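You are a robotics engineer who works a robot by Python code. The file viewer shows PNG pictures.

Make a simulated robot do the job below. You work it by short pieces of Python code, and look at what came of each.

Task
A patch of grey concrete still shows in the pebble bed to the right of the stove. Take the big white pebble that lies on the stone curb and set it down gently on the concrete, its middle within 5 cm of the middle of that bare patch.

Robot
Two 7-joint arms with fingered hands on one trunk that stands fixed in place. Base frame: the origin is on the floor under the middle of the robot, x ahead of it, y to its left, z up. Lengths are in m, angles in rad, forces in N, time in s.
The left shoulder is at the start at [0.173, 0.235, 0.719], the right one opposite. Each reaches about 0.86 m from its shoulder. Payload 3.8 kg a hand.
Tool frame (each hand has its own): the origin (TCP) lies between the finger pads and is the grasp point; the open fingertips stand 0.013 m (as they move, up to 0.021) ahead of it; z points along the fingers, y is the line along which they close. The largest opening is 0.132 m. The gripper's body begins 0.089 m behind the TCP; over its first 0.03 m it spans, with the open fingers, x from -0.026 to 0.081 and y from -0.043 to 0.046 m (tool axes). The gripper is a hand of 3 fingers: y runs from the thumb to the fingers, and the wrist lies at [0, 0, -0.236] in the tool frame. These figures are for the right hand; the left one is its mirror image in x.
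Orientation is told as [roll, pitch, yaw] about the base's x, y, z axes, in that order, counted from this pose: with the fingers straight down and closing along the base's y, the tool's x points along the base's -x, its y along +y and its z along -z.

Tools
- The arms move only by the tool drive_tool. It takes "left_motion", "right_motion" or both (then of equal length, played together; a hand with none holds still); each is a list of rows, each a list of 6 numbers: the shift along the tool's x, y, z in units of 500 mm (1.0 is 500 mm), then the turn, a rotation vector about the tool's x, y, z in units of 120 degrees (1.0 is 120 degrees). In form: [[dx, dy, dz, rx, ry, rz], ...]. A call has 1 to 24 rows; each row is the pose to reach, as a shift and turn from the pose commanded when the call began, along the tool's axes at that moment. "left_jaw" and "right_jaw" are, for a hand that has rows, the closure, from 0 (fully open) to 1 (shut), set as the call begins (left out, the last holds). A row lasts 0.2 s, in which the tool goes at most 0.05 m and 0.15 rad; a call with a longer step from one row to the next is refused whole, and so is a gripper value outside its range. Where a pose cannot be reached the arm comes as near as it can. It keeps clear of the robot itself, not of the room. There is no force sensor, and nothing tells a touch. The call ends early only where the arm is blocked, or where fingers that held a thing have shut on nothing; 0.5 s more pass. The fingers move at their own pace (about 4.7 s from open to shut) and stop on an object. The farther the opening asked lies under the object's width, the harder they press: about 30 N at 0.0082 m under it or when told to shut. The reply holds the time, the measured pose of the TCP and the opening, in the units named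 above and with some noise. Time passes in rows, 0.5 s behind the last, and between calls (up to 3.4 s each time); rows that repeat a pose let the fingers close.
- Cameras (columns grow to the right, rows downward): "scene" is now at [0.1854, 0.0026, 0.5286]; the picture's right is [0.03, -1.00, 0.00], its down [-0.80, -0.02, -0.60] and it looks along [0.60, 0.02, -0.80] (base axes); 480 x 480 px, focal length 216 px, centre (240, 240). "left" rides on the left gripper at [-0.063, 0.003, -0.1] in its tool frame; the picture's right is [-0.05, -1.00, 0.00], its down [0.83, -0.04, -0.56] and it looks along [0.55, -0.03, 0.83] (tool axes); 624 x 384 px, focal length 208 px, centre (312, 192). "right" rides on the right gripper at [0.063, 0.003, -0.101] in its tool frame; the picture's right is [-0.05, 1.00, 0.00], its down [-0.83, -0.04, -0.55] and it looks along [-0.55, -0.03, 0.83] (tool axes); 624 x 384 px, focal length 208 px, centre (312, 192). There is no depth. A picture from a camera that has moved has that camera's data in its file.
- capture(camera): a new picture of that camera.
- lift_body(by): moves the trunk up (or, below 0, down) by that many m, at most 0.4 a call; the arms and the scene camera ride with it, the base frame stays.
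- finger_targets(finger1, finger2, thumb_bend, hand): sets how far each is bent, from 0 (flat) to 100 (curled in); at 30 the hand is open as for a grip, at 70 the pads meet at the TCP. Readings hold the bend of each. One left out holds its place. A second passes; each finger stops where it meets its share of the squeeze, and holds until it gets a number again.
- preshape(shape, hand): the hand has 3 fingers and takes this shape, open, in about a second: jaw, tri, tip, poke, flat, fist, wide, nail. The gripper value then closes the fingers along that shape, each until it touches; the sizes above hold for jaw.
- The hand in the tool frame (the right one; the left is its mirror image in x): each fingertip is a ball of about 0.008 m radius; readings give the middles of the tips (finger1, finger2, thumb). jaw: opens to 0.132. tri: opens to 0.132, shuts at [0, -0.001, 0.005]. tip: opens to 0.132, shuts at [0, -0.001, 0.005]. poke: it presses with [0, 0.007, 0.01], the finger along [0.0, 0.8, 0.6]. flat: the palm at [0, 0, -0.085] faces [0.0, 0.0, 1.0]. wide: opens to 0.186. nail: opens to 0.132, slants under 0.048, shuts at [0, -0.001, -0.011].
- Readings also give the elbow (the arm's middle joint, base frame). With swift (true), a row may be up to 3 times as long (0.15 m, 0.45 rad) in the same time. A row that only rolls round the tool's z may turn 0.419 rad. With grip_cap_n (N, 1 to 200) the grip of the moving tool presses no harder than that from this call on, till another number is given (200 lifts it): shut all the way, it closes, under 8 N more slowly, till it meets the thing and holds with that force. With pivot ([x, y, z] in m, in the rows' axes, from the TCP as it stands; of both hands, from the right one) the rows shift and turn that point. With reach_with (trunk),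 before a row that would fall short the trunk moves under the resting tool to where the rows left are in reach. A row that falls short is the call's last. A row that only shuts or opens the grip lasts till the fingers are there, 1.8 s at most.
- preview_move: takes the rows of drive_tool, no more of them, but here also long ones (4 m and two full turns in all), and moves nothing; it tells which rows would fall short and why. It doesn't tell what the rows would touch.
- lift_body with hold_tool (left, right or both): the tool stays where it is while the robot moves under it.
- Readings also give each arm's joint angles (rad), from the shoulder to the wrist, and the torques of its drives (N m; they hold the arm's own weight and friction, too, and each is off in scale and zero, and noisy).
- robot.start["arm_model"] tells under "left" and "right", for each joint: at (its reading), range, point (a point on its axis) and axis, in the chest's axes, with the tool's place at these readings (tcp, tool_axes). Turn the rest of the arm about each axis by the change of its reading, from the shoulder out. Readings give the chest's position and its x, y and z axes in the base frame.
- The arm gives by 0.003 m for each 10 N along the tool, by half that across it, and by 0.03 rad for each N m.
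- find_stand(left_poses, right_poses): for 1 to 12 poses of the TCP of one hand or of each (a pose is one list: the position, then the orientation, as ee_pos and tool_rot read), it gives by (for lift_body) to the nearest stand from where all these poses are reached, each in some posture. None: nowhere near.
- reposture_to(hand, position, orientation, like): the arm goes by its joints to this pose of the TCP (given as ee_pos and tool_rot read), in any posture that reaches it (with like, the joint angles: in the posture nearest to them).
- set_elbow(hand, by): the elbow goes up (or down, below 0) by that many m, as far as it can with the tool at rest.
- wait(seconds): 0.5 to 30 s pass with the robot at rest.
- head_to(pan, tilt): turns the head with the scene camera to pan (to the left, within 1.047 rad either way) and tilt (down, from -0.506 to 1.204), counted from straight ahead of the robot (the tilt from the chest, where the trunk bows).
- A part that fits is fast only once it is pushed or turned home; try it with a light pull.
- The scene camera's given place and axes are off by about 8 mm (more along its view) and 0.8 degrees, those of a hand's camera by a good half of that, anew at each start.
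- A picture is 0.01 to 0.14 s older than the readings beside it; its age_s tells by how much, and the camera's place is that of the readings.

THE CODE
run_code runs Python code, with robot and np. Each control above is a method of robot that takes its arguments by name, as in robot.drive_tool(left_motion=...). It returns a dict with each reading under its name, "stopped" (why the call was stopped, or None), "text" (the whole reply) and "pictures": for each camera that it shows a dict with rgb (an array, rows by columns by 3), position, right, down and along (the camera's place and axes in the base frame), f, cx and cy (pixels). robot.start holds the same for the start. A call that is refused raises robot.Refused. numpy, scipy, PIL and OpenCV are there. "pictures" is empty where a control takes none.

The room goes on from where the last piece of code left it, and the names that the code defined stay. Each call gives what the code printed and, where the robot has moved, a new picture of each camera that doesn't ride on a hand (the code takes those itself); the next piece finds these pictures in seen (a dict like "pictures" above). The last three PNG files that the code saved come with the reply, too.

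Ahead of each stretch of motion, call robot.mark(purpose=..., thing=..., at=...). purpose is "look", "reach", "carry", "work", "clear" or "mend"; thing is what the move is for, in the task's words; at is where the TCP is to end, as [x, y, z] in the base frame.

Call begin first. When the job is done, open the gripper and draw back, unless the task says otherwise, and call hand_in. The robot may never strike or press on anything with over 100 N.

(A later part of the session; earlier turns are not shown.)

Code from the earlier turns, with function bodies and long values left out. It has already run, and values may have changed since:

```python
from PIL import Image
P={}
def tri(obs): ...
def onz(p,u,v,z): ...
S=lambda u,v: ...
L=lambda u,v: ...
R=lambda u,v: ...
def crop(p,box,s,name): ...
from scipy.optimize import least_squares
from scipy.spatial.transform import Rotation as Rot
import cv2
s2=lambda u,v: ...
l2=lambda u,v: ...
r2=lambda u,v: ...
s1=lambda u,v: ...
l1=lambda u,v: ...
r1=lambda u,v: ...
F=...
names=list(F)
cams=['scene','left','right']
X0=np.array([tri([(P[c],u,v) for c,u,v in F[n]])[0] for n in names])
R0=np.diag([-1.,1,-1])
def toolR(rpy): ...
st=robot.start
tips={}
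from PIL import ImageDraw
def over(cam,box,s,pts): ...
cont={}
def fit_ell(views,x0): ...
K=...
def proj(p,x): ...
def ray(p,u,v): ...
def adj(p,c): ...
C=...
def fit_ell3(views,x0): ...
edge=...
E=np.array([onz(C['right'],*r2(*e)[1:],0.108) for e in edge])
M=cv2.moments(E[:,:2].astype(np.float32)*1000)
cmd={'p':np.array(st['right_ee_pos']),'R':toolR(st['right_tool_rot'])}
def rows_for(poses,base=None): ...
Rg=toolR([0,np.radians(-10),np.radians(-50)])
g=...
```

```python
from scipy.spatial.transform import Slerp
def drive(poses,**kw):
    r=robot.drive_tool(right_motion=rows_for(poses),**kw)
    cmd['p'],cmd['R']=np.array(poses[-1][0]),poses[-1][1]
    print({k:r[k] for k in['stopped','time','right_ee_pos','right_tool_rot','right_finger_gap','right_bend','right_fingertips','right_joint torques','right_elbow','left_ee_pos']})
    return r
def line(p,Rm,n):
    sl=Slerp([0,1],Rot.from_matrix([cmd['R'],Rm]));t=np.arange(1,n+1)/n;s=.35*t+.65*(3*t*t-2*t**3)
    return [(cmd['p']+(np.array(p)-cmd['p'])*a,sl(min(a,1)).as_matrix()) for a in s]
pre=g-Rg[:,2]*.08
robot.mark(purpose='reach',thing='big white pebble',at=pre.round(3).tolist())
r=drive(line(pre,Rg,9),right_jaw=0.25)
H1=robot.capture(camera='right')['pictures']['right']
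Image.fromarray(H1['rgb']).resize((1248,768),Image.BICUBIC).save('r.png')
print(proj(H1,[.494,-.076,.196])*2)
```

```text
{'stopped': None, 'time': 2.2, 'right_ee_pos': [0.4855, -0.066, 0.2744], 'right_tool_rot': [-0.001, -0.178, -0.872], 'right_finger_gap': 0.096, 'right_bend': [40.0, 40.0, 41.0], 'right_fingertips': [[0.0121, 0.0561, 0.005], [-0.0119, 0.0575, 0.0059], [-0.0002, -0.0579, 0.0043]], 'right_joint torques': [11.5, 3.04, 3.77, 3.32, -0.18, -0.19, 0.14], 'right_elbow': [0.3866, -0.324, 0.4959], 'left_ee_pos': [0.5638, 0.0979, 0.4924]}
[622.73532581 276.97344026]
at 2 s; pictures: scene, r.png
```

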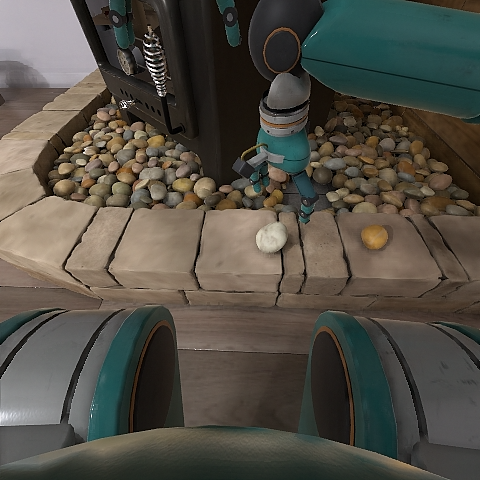

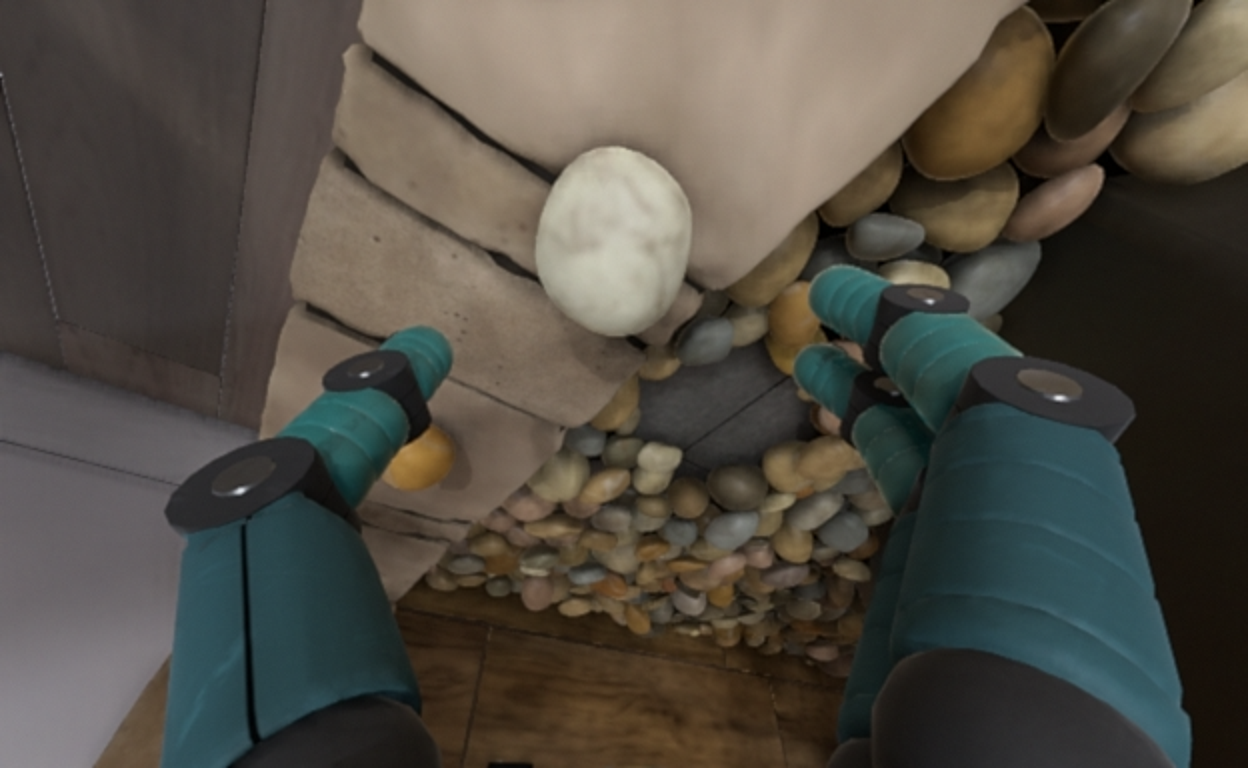

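```python
Q={c:robot.capture(camera=c)['pictures'][c] for c in cams}
def cr(p,box,s):
    im=Image.fromarray(p['rgb']).crop(box);return np.array(im.resize((im.width*s,im.height*s),Image.BICUBIC))
b=(240,195,320,275)
Image.fromarray(np.hstack([cr(st['pictures']['scene'],b,5),cr(seen['scene'],b,5),cr(Q['scene'],b,5)])).save('s.png')
Image.fromarray(Q['left']['rgb']).resize((1248,768),Image.BICUBIC).save('l.png')
crop(Q['right'],(240,50,460,290),5,'r.png')
print(np.abs(Q['right']['rgb'].astype(int)-H1['rgb'])[60:180,260:360].mean())
```

```text
39.03922222222222
at 2 s; pictures: s.png, l.png, r.png
```

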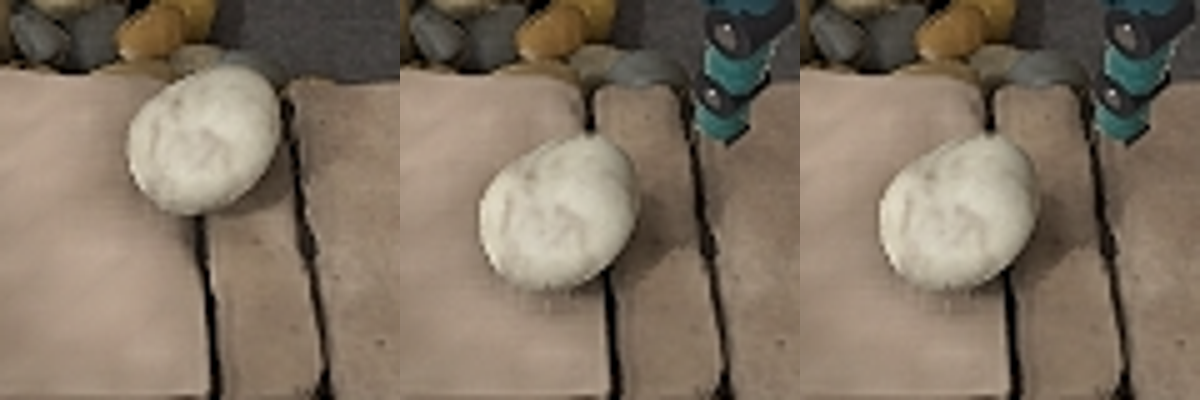

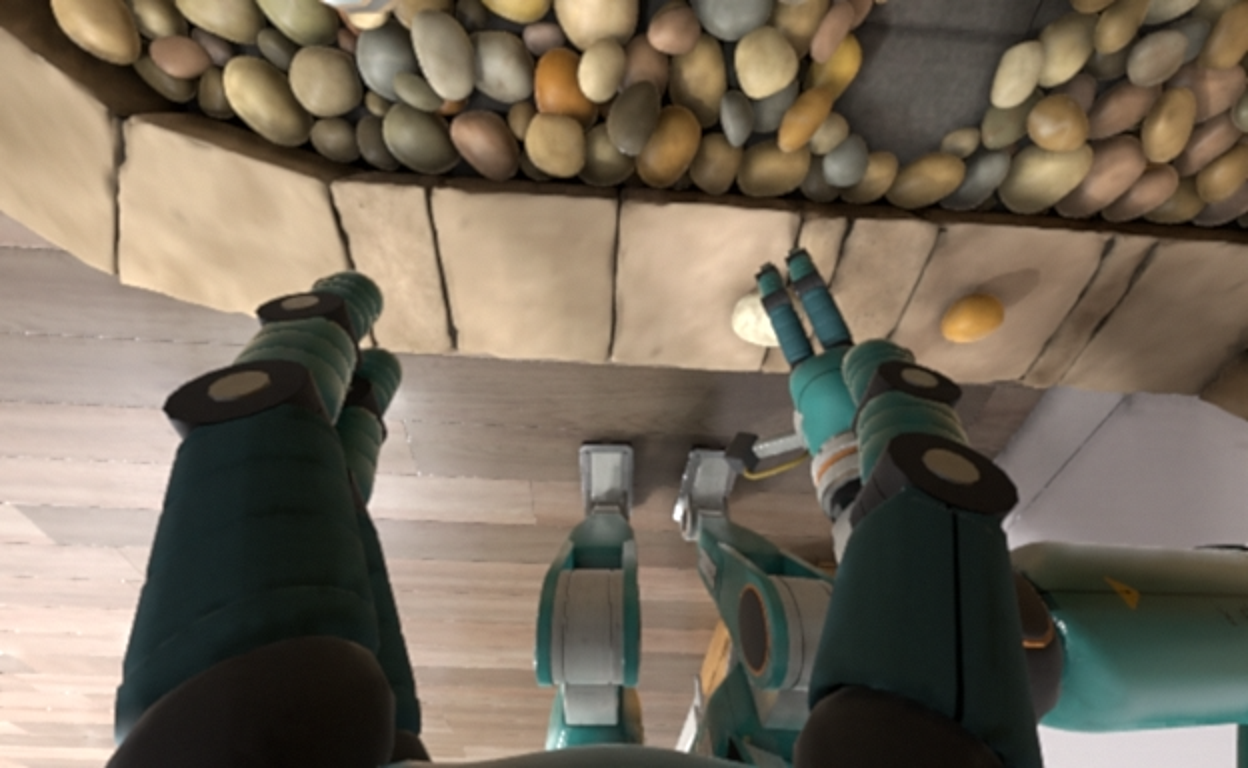

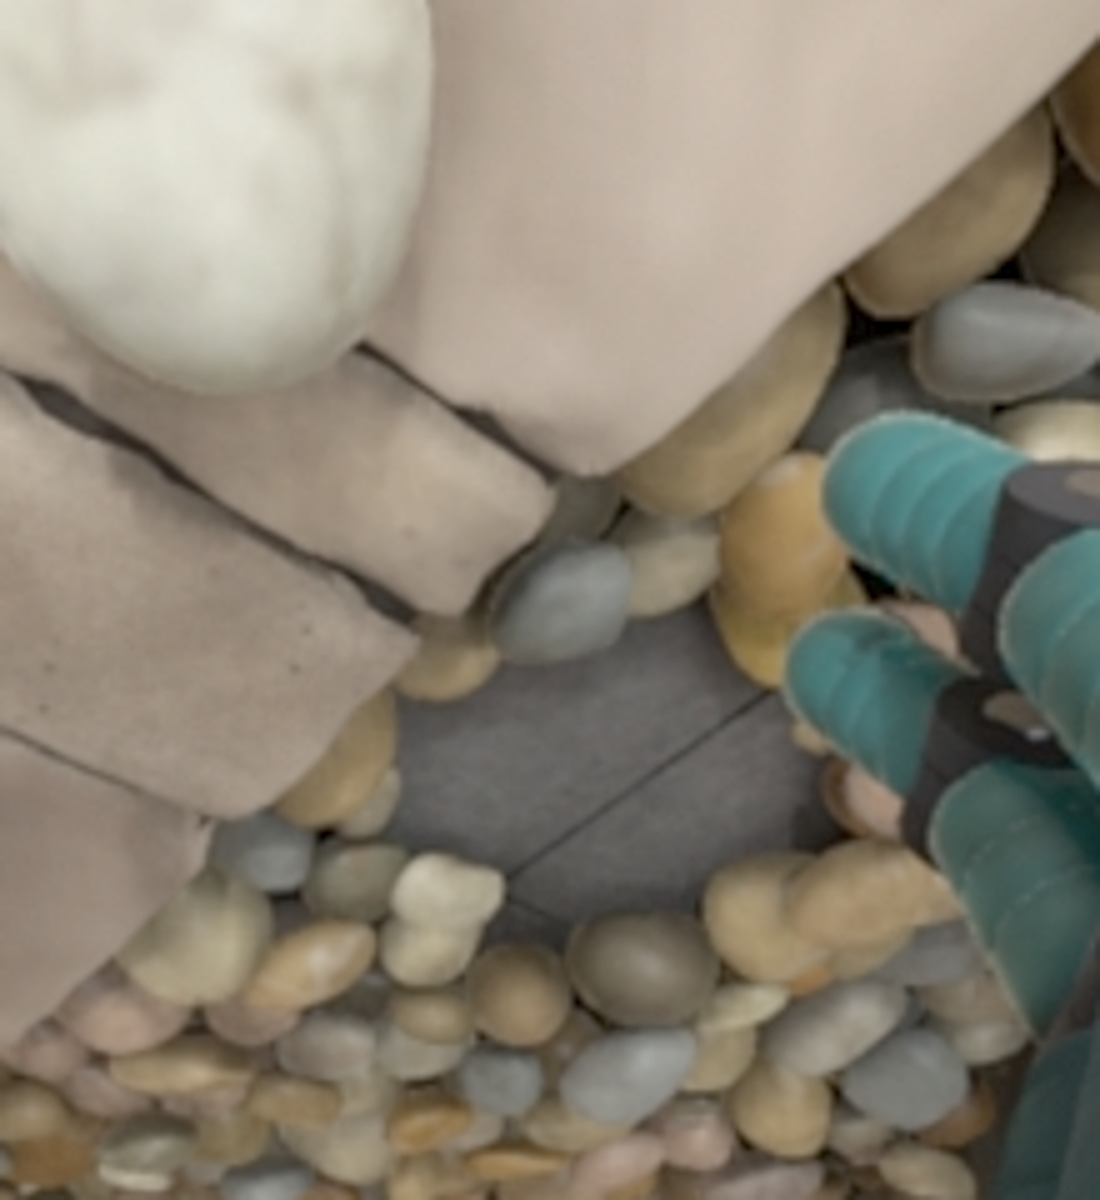

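```python
rr={c:robot.capture(camera=c) for c in cams}
Q2={c:rr[c]['pictures'][c] for c in cams}
print(rr['right']['time'],rr['right']['right_ee_pos'],rr['right']['right_tool_rot'])
print(np.abs(Q['right']['rgb'].astype(int)-Q2['right']['rgb'])[0:150,220:350].mean())
print({k:v for k,v in Q2['scene'].items() if k!='rgb'})
Image.fromarray(np.hstack([cr(Q['scene'],b,6),cr(Q2['scene'],b,6)])).save('s.png')
Image.fromarray(Q2['right']['rgb']).resize((1248,768),Image.BICUBIC).save('r.png')
```

```text
Traceback (most recent call last):
  File "code9", line 3, in <module>
    print(rr['right']['time'],rr['right']['right_ee_pos'],rr['right']['right_tool_rot'])
          ~~~~~~~~~~~^^^^^^^^
KeyError: 'time'
at 2 s; pictures: none, as the robot has not moved
```

```python
print(rr['right']['text'])
print(np.abs(Q['right']['rgb'].astype(int)-Q2['right']['rgb'])[0:150,220:350].mean())
for p in(Q2['scene'],H1,Q2['right']):print({k:v for k,v in p.items() if k!='rgb'})
Image.fromarray(np.hstack([cr(Q['scene'],b,6),cr(Q2['scene'],b,6)])).save('s.png')
Image.fromarray(Q2['right']['rgb']).resize((1248,768),Image.BICUBIC).save('r.png')
```

```text
taken
1.4588376068376068
{'position': array([0.1854, 0.0026, 0.529 ]), 'right': array([ 0.0277, -0.9996,  0.    ]), 'down': array([-0.7967, -0.0221, -0.6039]), 'along': array([ 0.6037,  0.0167, -0.797 ]), 'f': 216.5, 'cx': 240.0, 'cy': 240.0, 'age_s': 0.113}
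{'position': array([ 0.437 , -0.0023,  0.361 ]), 'right': array([0.7982, 0.6023, 0.0101]), 'down': array([ 0.4284, -0.5794,  0.6933]), 'along': array([ 0.4235, -0.549 , -0.7205]), 'f': 207.7, 'cx': 312.0, 'cy': 192.0, 'age_s': 0.111}
{'position': array([ 0.437 , -0.0025,  0.3612]), 'right': array([0.7978, 0.6029, 0.0109]), 'down': array([ 0.4286, -0.5796,  0.6931]), 'along': array([ 0.4242, -0.5482, -0.7208]), 'f': 207.7, 'cx': 312.0, 'cy': 192.0, 'age_s': 0.108}
at 2 s; pictures: s.png, r.png
```

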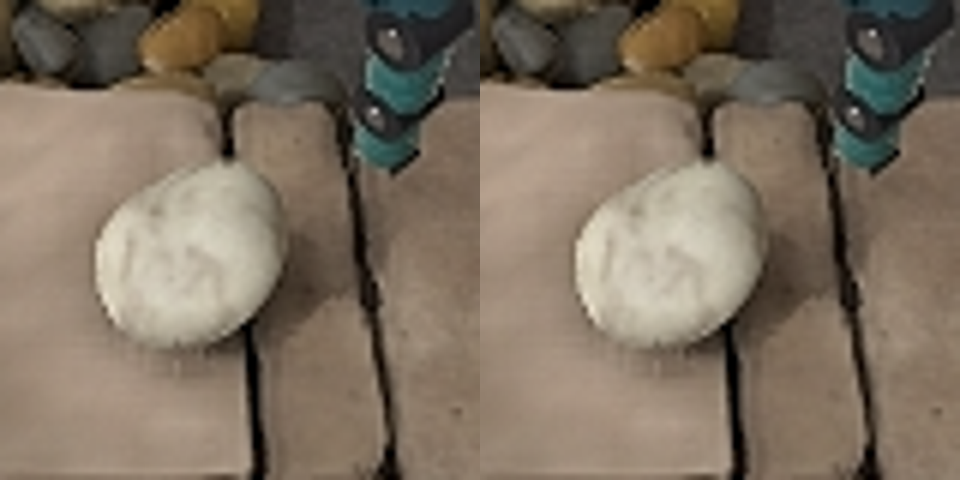

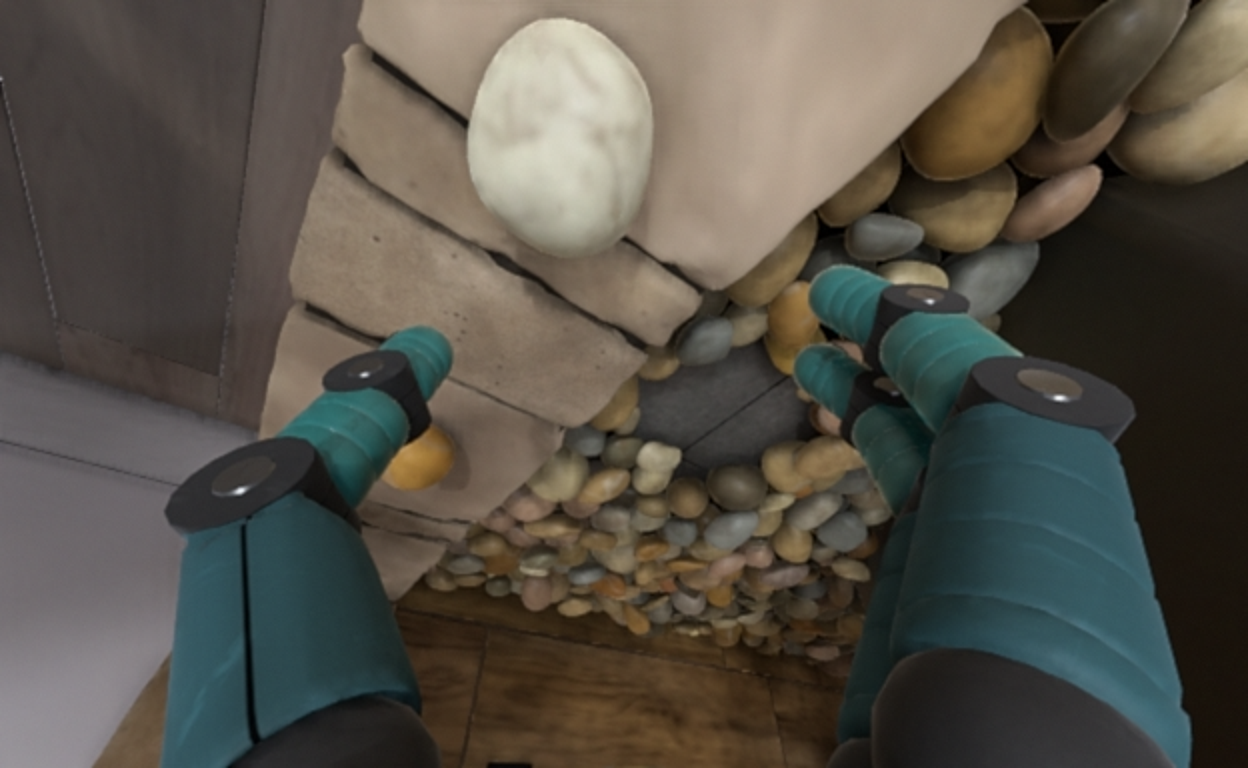

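```python
def adjc(p,c):
    B=np.array([p['right'],p['down'],p['along']]).T
    return adj(p,np.r_[B@c[:3],B@c[3:6],c[6],c[7]])
V=dict(P);V['r2']=Q2['right'];kind={'scene':0,'left':1,'right':2,'r2':2}
r3=lambda u,v:('r2',240+u/5,50+v/5)
F2={k:list(v) for k,v in F.items()}
F2['white'].append(('r2',614/2,241/2)) if False else None
F2['dark'].append(r3(642,970));F2['brown'].append(r3(518,994));F2['blue'].append(r3(629,1076));F2['tan'].append(r3(308,967))
F2['pale'].append(r3(448,892));F2['bluel'].append(r3(562,602));F2['crackfar'].append(r3(212,818));F2['cracknear'].append(('r2',360/2,43/2));F2['cracknear2'].append(('r2',334/2,148/2))
F2['white2']=[('scene',240+190/6,195+254/6),('r2',560.5/2,137/2)]
def BA(F2,sk=.05):
    nm=list(F2);X0=np.array([tri([(V[c],u,v) for c,u,v in F2[n]])[0] for n in nm])
    def res(x):
        C={c:adjc(V[c],x[8*kind[c]:8*kind[c]+8]) for c in V};X=x[24:].reshape(-1,3);r=[]
        for n,pt in zip(nm,X):
            for c,u,v in F2[n]: r+=list((proj(C[c],pt)-[u,v])/(1.5 if ('crack' in n or n=='white2') else 0.6))
        for c,pt,u,v in K:r+=list((proj(C[c],pt)-[u,v])/1.5)
        for i,k in enumerate([1,.55,.55]):
            r+=list(x[8*i:8*i+3]/(np.array([.006,.006,.015])*k))+list(x[8*i+3:8*i+6]/(.010*k))+[x[8*i+6]/sk,x[8*i+7]/.005]
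        return np.array(r)
    s=least_squares(res,np.r_[np.zeros(24),X0.ravel()],loss='soft_l1',x_scale='jac')
    print(s.cost);print(s.x[:24].reshape(3,8).round(4))
    return s.x[:24].reshape(3,8),dict(zip(nm,s.x[24:].reshape(-1,3).round(4)))
cal,XX=BA(F2);print(XX)
C={c:adjc(V[c],cal[kind[c]]) for c in V}
def outline(p,u,v,rin,rout,s=4):
    pad=80;img=cv2.copyMakeBorder(p['rgb'],pad,pad,pad,pad,cv2.BORDER_REPLICATE);w=rout+5;u,v=int(u),int(v)
    im=cv2.resize(img[v-w+pad:v+w+pad,u-w+pad:u+w+pad],None,fx=s,fy=s,interpolation=cv2.INTER_CUBIC)
    m=np.full(im.shape[:2],cv2.GC_BGD,np.uint8)
    cv2.circle(m,(w*s,w*s),rout*s,cv2.GC_PR_BGD,-1);cv2.circle(m,(w*s,w*s),int(rin*1.2*s),cv2.GC_PR_FGD,-1);cv2.circle(m,(w*s,w*s),rin*s,cv2.GC_FGD,-1)
    cv2.grabCut(im,m,None,np.zeros((1,65)),np.zeros((1,65)),5,cv2.GC_INIT_WITH_MASK)
    k=max(cv2.findContours((m&1).astype(np.uint8),cv2.RETR_EXTERNAL,cv2.CHAIN_APPROX_NONE)[0],key=len)
    cv2.drawContours(im,[k],-1,(255,0,0),1)
    return (k[::max(1,len(k)//60),0]+.5)/s+[u-w,v-w],cv2.resize(im,(500,500))
o1=outline(Q2['scene'],271.5,237,12,24,8);o2=outline(Q2['right'],280,68,41,68)
Image.fromarray(np.hstack([o1[1],o2[1]])).save('s.png')
lp=np.array([(732,322),(735,308),(745,297),(756,292),(736,334),(748,342),(765,346)])/2
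vs=[(C['scene'],o1[0]),(C['r2'],o2[0]),(C['left'],lp)]
print(fit_ell(vs,[.46,-.05,.197,.037,.03,.025,-.8]))
print(fit_ell3(vs,[.46,-.05,.197,.037,.03,.025,-.8,0,0]))
for z in[.09,.095,.1,.105,.11]:
    print(z,[onz(C[c],u,v,z)[:2] for c,u,v in[s2(400,333),s2(670,346),r2(400,662),r2(230,668),r3(760,697),r3(520,875)]])
```

```text
18.402818708095367
[[ 0.0013 -0.0036 -0.0299  0.0044 -0.0083 -0.0014  0.011   0.0017]
 [-0.0003 -0.0009  0.0051 -0.0008  0.0012 -0.0012  0.0165 -0.    ]
 [-0.0005  0.0064  0.0045 -0.0049  0.0002  0.0049 -0.002  -0.0012]]
{'white': array([ 0.4941, -0.0766,  0.1965]), 'orange': array([ 0.4642, -0.2718,  0.1929]), 'pale': array([ 0.6743, -0.2563,  0.1197]), 'olong': array([ 0.6273, -0.0654,  0.1379]), 'pinks': array([ 0.6902, -0.0708,  0.1349]), 'tiny': array([ 0.7261, -0.1175,  0.1113]), 'dark': array([ 0.7705, -0.2436,  0.125 ]), 'pinkb': array([ 0.7474, -0.0938,  0.1398]), 'greyw': array([ 0.73  , -0.0251,  0.1452]), 'brown': array([ 0.7429, -0.2904,  0.1242]), 'blue': array([ 0.7947, -0.2808,  0.1507]), 'bluel': array([ 0.5954, -0.1155,  0.137 ]), 'tan': array([ 0.6395, -0.3003,  0.1424]), 'crackfar': array([ 0.5456, -0.2131,  0.1712]), 'cracknear': array([ 0.3782, -0.0764,  0.1709]), 'cracknear2': array([ 0.3778, -0.119 ,  0.1708]), 'bigpale': array([ 0.5932, -0.3201,  0.1384]), 'cream': array([ 0.6664, -0.0181,  0.1397]), 'white2': array([ 0.4488, -0.0515,  0.2011])}
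(array([ 0.45289903, -0.0550294 ,  0.19680072,  0.03640001,  0.03057698,
        0.0307789 , -0.93411697]), np.float64(1.8706965165742278))
(array([ 0.4513, -0.0532,  0.1988,  0.0362,  0.0321,  0.0151, -1.1086,
       -0.0297, -0.5223]), np.float64(1.2133591615426076))
0.09 [array([ 0.7201, -0.1554]), array([ 0.7163, -0.2413]), array([ 0.7117, -0.1387]), array([ 0.7105, -0.2158]), array([ 0.7171, -0.1271]), array([ 0.7194, -0.2572])]
0.095 [array([ 0.7142, -0.1538]), array([ 0.7104, -0.2387]), array([ 0.7085, -0.1401]), array([ 0.7072, -0.2164]), array([ 0.712 , -0.1249]), array([ 0.7143, -0.2526])]
0.1 [array([ 0.7083, -0.1521]), array([ 0.7045, -0.2361]), array([ 0.7052, -0.1415]), array([ 0.704, -0.217]), array([ 0.7069, -0.1228]), array([ 0.7092, -0.2481])]
0.105 [array([ 0.7024, -0.1504]), array([ 0.6987, -0.2335]), array([ 0.702 , -0.1429]), array([ 0.7008, -0.2175]), array([ 0.7019, -0.1206]), array([ 0.7041, -0.2435])]
0.11 [array([ 0.6964, -0.1487]), array([ 0.6928, -0.2308]), array([ 0.6987, -0.1442]), array([ 0.6976, -0.2181]), array([ 0.6968, -0.1184]), array([ 0.699, -0.239])]
at 2 s; pictures: s.png
```

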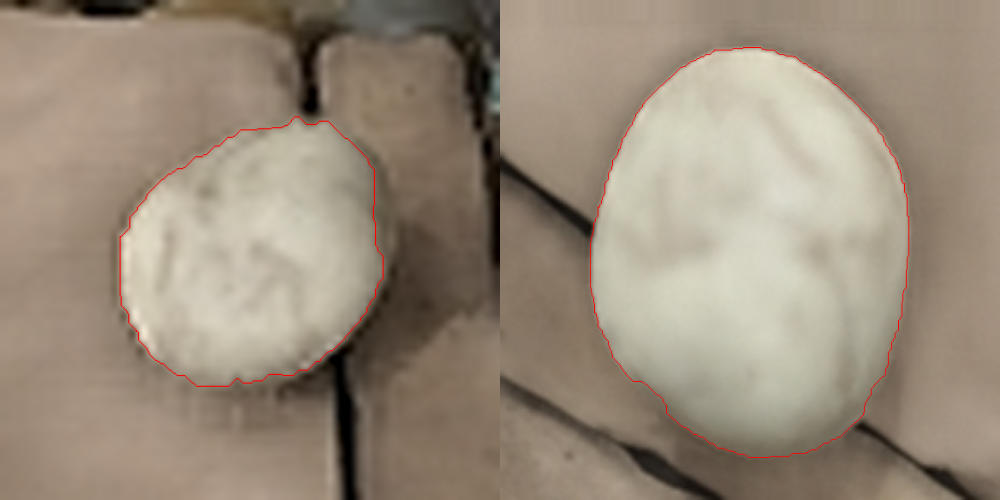

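```python
def bez(ctrl,Rm,n,lin=.35):
    sl=Slerp([0,1],Rot.from_matrix([cmd['R'],Rm]));t=np.arange(1,n+1)/n;s=lin*t+(1-lin)*(3*t*t-2*t**3);out=[]
    for a in s:
        q=np.array([cmd['p']]+[np.array(c) for c in ctrl])
        while len(q)>1:q=q[:-1]*(1-a)+q[1:]*a
        out.append((q[0],sl(min(a*1.3,1)).as_matrix()))
    return out
Rg=toolR([0,np.radians(-10),np.radians(-54)])
g=np.array([.452,-.0545,.196])
robot.mark(purpose='reach',thing='big white pebble',at=g.round(3).tolist())
r=drive(bez([g-Rg[:,2]*.07,g-Rg[:,2]*.05,g],Rg,7))
H2=robot.capture(camera='right')['pictures']['right']
Image.fromarray(H2['rgb']).resize((1248,768),Image.BICUBIC).save('r.png')
print(proj(adjc(H2,cal[2]),[.452,-.054,.197])*2)
crop(robot.capture(camera='scene')['pictures']['scene'],(210,160,340,290),7,'s.png')
```

```text
{'stopped': None, 'time': 4.3, 'right_ee_pos': [0.4537, -0.0542, 0.1966], 'right_tool_rot': [-0.002, -0.176, -0.94], 'right_finger_gap': 0.096, 'right_bend': [40.0, 40.0, 41.0], 'right_fingertips': [[0.0121, 0.0561, 0.005], [-0.0119, 0.0575, 0.0059], [-0.0002, -0.0579, 0.0043]], 'right_joint torques': [9.85, 2.49, 3.33, 4.05, -0.17, -0.06, 0.1], 'right_elbow': [0.3591, -0.3079, 0.4648], 'left_ee_pos': [0.5638, 0.0979, 0.4924]}
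[620.70809344 346.97453433]
at 4 s; pictures: scene, r.png, s.png
```

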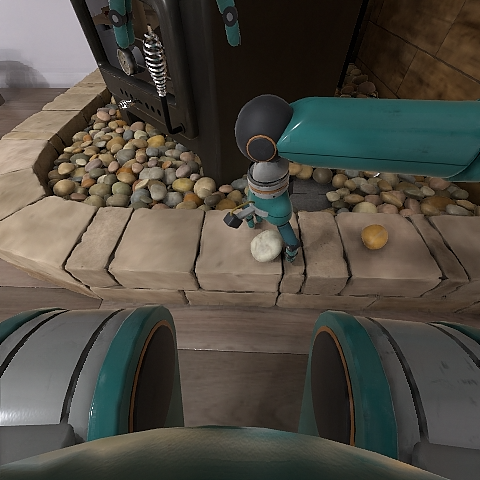

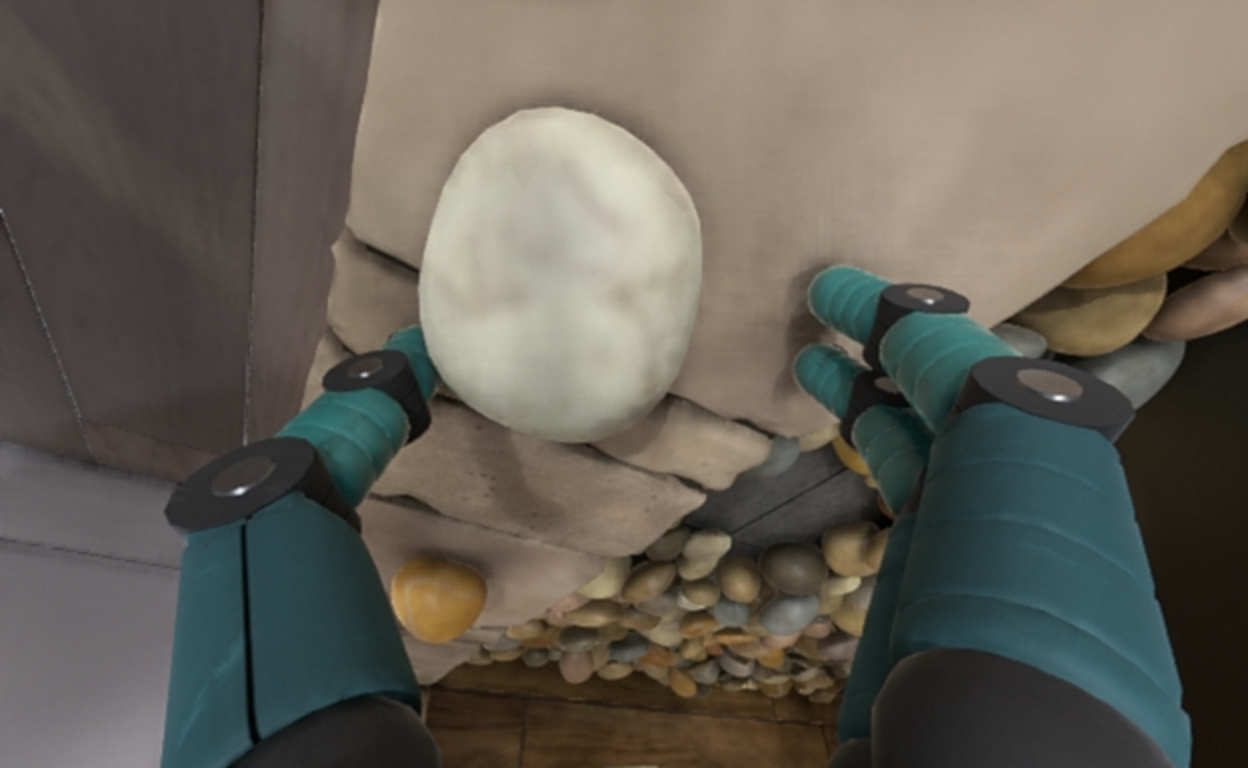

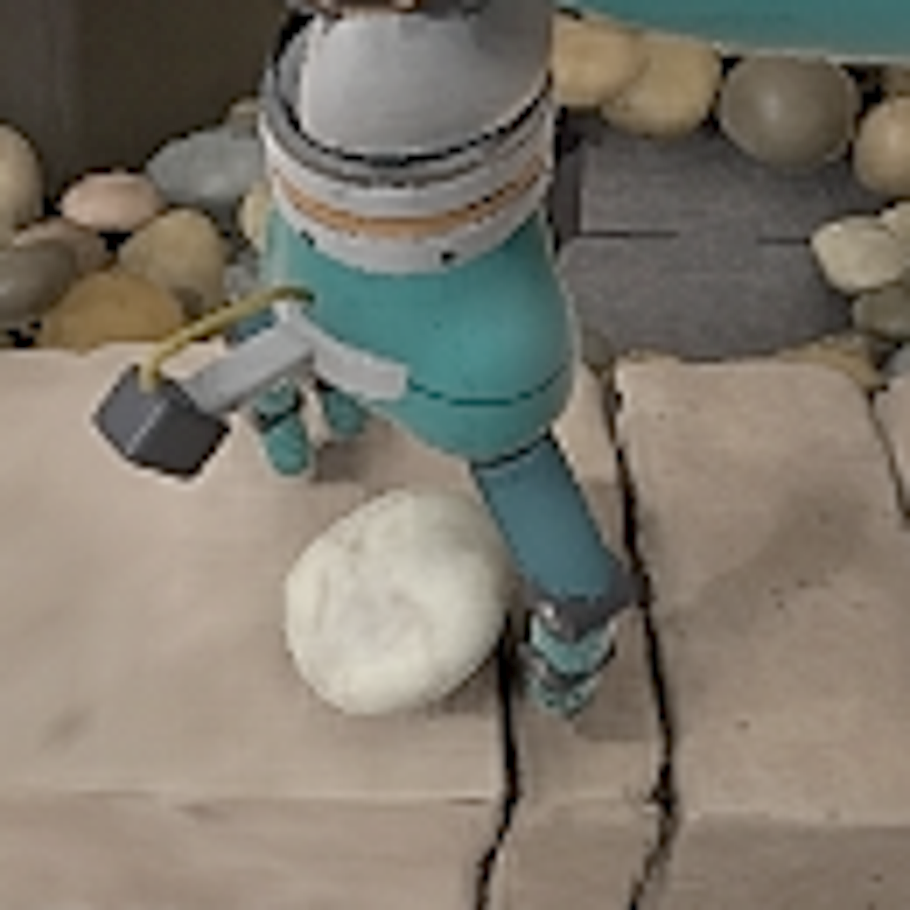

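```python
Q3={c:robot.capture(camera=c)['pictures'][c] for c in cams}
print(np.abs(Q3['right']['rgb'].astype(int)-H2['rgb'])[30:230,190:370].mean())
Image.fromarray(Q3['right']['rgb']).resize((1248,768),Image.BICUBIC).save('r.png')
o3=outline(Q3['scene'],266.5,246,12,22,8);o4=outline(Q3['right'],280,137,62,95,3)
Image.fromarray(np.hstack([o3[1],o4[1],cr(Q3['left'],(330,110,430,210),5)])).save('s.png')
cs,crr=adjc(Q3['scene'],cal[0]),adjc(Q3['right'],cal[2])
vs=[(cs,o3[0]),(crr,o4[0])]
e=fit_ell(vs,[.43,-.05,.197,.037,.03,.025,-.8]);print(e)
print(fit_ell3(vs,[.43,-.05,.197,.037,.03,.025,-.8,0,0]))
print(Rg.T@(e[0][:3]-r['right_ee_pos']))
```

```text
12.292842592592592
(array([ 0.42948701, -0.04079757,  0.19835804,  0.03082233,  0.02884239,
        0.04164299, -1.1751052 ]), np.float64(1.5283489650180007))
(array([ 0.4496, -0.0475,  0.1657,  0.0362,  0.0237,  0.0923, -0.8971,
        0.1693, -0.4506]), np.float64(1.235824280601612))
[ 0.02438861 -0.01171097 -0.00608553]
at 4 s; pictures: r.png, s.png
```

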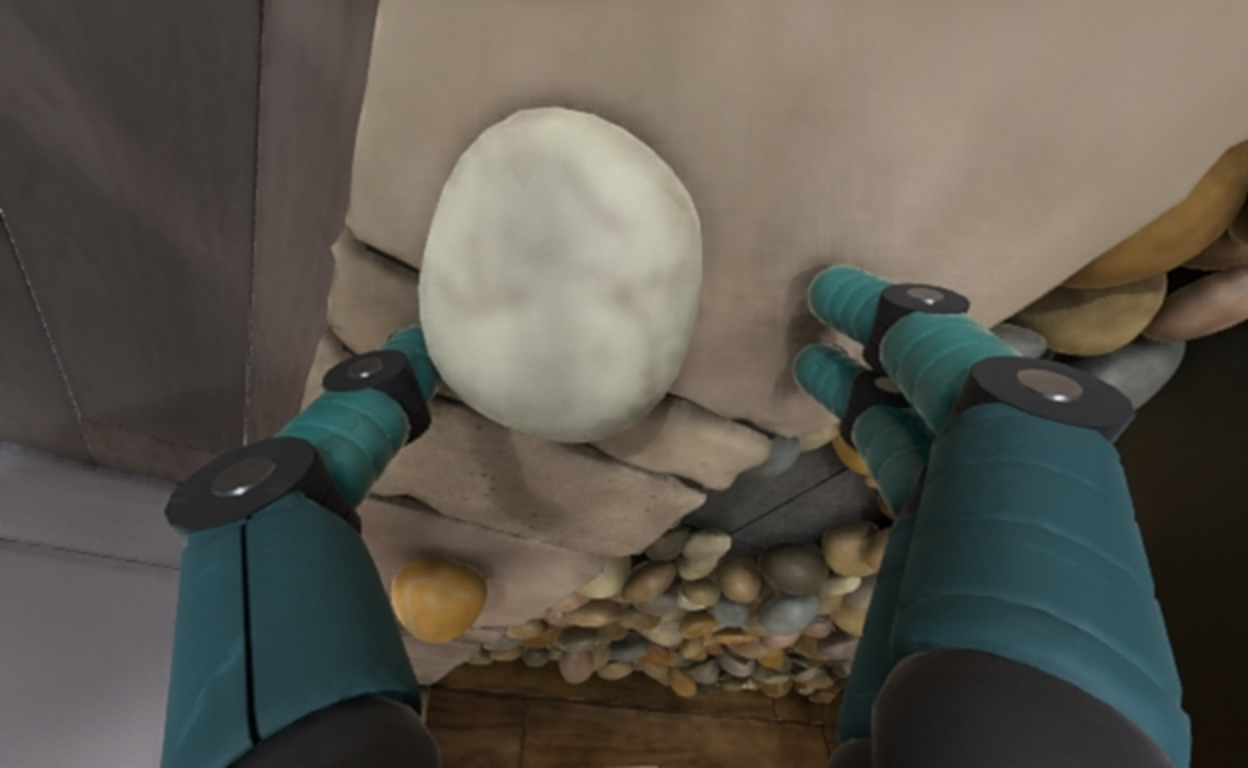

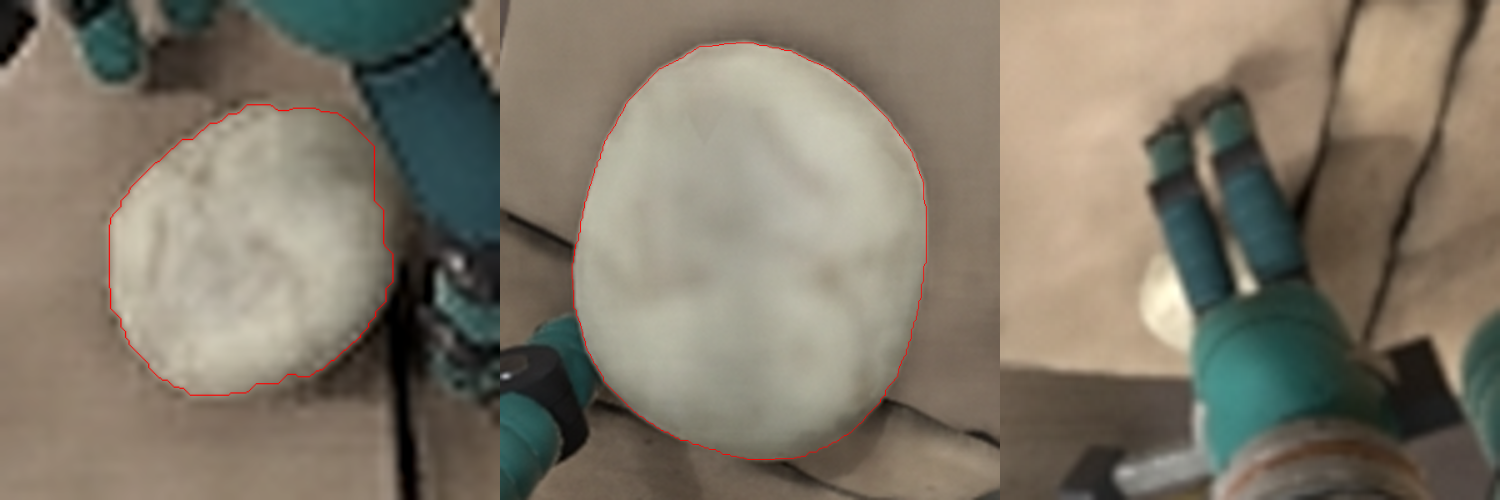

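```python
def fit_c(views,x0,ax=(.036,.0295,.027),yaw=-.94,z=None):
    def rr(x):
        Rm=Rot.from_euler('z',yaw).as_matrix();r=[]
        for cam,pts in views:
            for u,v in pts:
                o,d=ray(cam,u,v);o=Rm.T@(o-x[:3])/ax/x[3];d=Rm.T@d/ax;d/=np.linalg.norm(d)
                r.append((np.linalg.norm(o-d*(o@d))-1)*30)
        return r+([(x[2]-z)*1e4] if z else [])
    return least_squares(rr,np.r_[x0,1]).x.round(4)
print(fit_c(vs,[.43,-.04,.197]))
c=fit_c(vs,[.43,-.04,.197],z=.197);print(c)
assert np.linalg.norm(c[:2]-[.430,-.041])<.006
g=np.array([c[0],c[1],.196])
robot.mark(purpose='reach',thing='big white pebble',at=g.round(3).tolist())
r=drive(line(g,Rg,3)+[(g,Rg)]*5,right_jaw=1.0,grip_cap_n=20)
H3=robot.capture(camera='right')['pictures']['right']
Image.fromarray(H3['rgb']).resize((1248,768),Image.BICUBIC).save('r.png')
S3=robot.capture(camera='scene')['pictures']['scene']
crop(S3,(210,160,340,290),7,'s.png')
print(r['text'])
```

```text
[ 0.4295 -0.043   0.2018  1.007 ]
[ 0.4314 -0.0443  0.1974  1.0392]
{'stopped': None, 'time': 6.4, 'right_ee_pos': [0.4319, -0.0434, 0.196], 'right_tool_rot': [0.0, -0.176, -0.94], 'right_finger_gap': 0.052, 'right_bend': [55.0, 56.0, 53.0], 'right_fingertips': [[0.0121, 0.0326, 0.0052], [-0.0114, 0.0313, 0.0047], [-0.0003, -0.0383, 0.004]], 'right_joint torques': [9.68, 0.81, 3.01, 3.57, -0.02, -0.36, 0.11], 'right_elbow': [0.353, -0.3025, 0.4558], 'left_ee_pos': [0.5638, 0.0979, 0.4923]}
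time: 6.4
left_ee_pos: [0.5638, 0.0979, 0.4923]
left_tool_rot: [0.001, -0.003, 0.0]
left_finger_gap: 0.1319
left_shape: jaw
left_bend: [30.0, 30.0, 30.0]
left_fingertips: [[-0.0126, 0.0742, 0.005], [0.0119, 0.0738, 0.0046], [-0.0008, -0.075, 0.0036]]
left_joint angles: [1.939, 0.934, -0.869, 1.873, -1.749, 1.869, -0.274]
left_joint torques: [15.27, 4.5, 5.98, 1.65, 0.08, -0.07, 0.01]
left_elbow: [0.4632, 0.3639, 0.6441]
right_ee_pos: [0.4319, -0.0434, 0.196]
right_tool_rot: [0.0, -0.176, -0.94]
right_finger_gap: 0.052
right_shape: jaw
right_bend: [55.0, 56.0, 53.0]
right_fingertips: [[0.0121, 0.0326, 0.0052], [-0.0114, 0.0313, 0.0047], [-0.0003, -0.0383, 0.004]]
right_joint angles: [1.372, 0.543, -1.168, 1.778, 0.527, -1.688, 0.812]
right_joint torques: [9.68, 0.81, 3.01, 3.57, -0.02, -0.36, 0.11]
right_elbow: [0.353, -0.3025, 0.4558]
right joints allow a turn about the tool's z of: [2.793, -4.712]
trunk travel left (down, up): [-0.031, 0.451]
chest position: [0.1268, 0.0006, 0.7297]
chest axes: [[0.6754, 0.0, -0.7375], [0.0, 1.0, 0.0], [0.7375, 0.0, 0.6754]]
head pan, tilt: [0.028, 0.922]
at 6 s; pictures: scene, r.png, s.png
```

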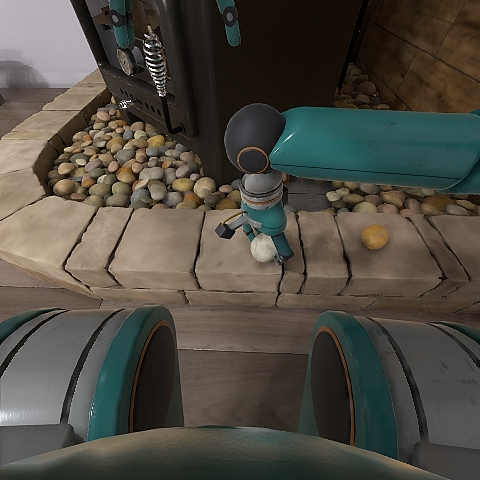

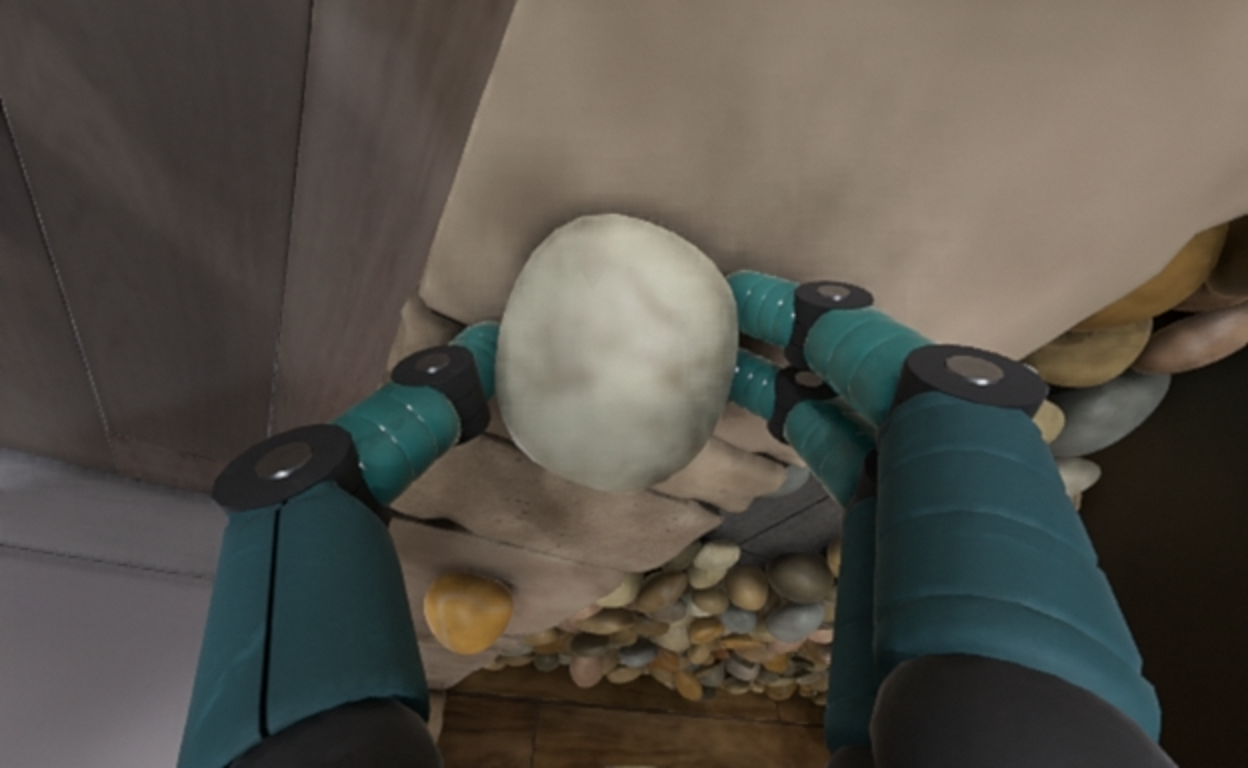

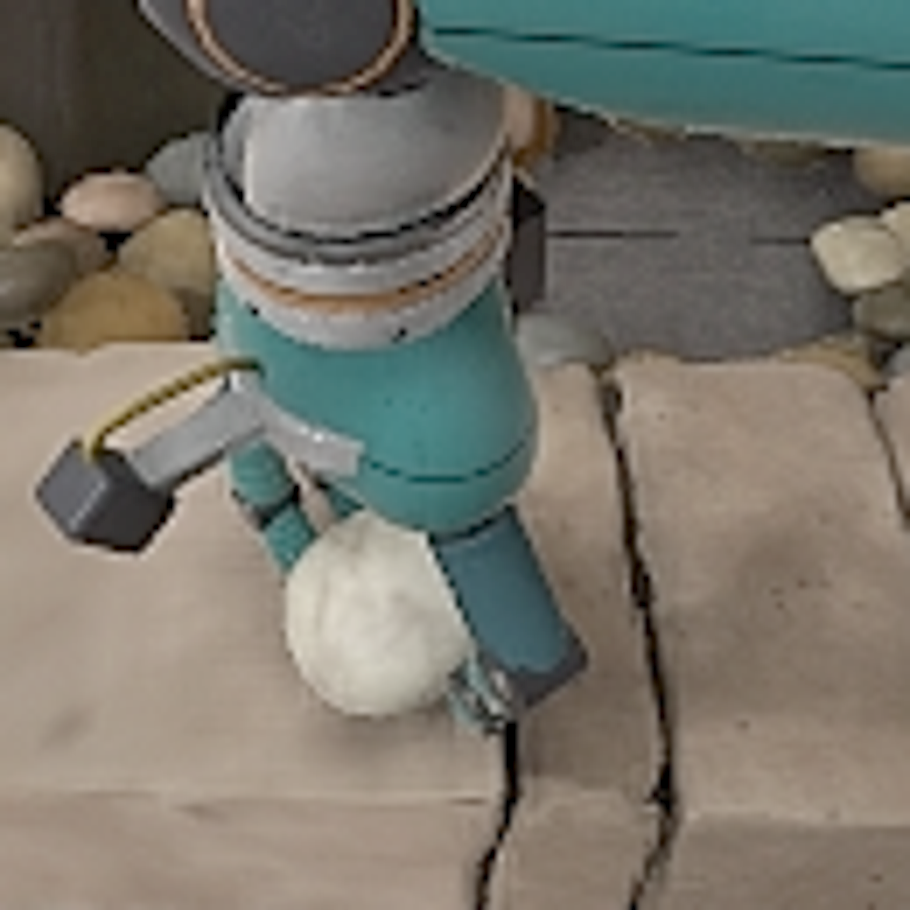

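```python
tgt=np.array([.686,-.177,.185])
Rp=toolR([0,np.radians(-10),np.radians(-50)])
ps=bez([g+[0,0,.085],[.53,-.10,.27],[.686,-.177,.275],tgt],Rp,13,lin=.45)
print(np.array([p for p,_ in ps]).round(3))
robot.mark(purpose='carry',thing='big white pebble',at=tgt.tolist())
r=drive(ps)
H4=robot.capture(camera='right')['pictures']['right']
Image.fromarray(H4['rgb']).resize((1248,768),Image.BICUBIC).save('r.png')
S4=robot.capture(camera='scene')['pictures']['scene']
crop(S4,(240,110,370,240),7,'s.png')
L4=robot.capture(camera='left')['pictures']['left']
crop(L4,(370,0,570,150),5,'l.png')
```

```text
[[ 0.433 -0.045  0.21 ]
 [ 0.438 -0.048  0.226]
 [ 0.449 -0.054  0.241]
 [ 0.468 -0.065  0.253]
 [ 0.496 -0.079  0.261]
 [ 0.529 -0.097  0.264]
 [ 0.567 -0.116  0.263]
 [ 0.604 -0.135  0.257]
 [ 0.636 -0.152  0.247]
 [ 0.661 -0.164  0.233]
 [ 0.677 -0.172  0.217]
 [ 0.684 -0.176  0.2  ]
 [ 0.686 -0.177  0.185]]
{'stopped': None, 'time': 9.5, 'right_ee_pos': [0.6852, -0.1757, 0.186], 'right_tool_rot': [0.001, -0.174, -0.874], 'right_finger_gap': 0.0489, 'right_bend': [56.0, 57.0, 54.0], 'right_fingertips': [[0.0121, 0.0326, 0.0052], [-0.0119, 0.0305, 0.0042], [0.0007, -0.0341, 0.0037]], 'right_joint torques': [15.65, 7.58, 3.4, 2.71, -0.33, -0.04, 0.13], 'right_elbow': [0.4235, -0.2974, 0.5216], 'left_ee_pos': [0.5639, 0.0979, 0.4923]}
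at 9 s; pictures: scene, r.png, s.png, l.png
```

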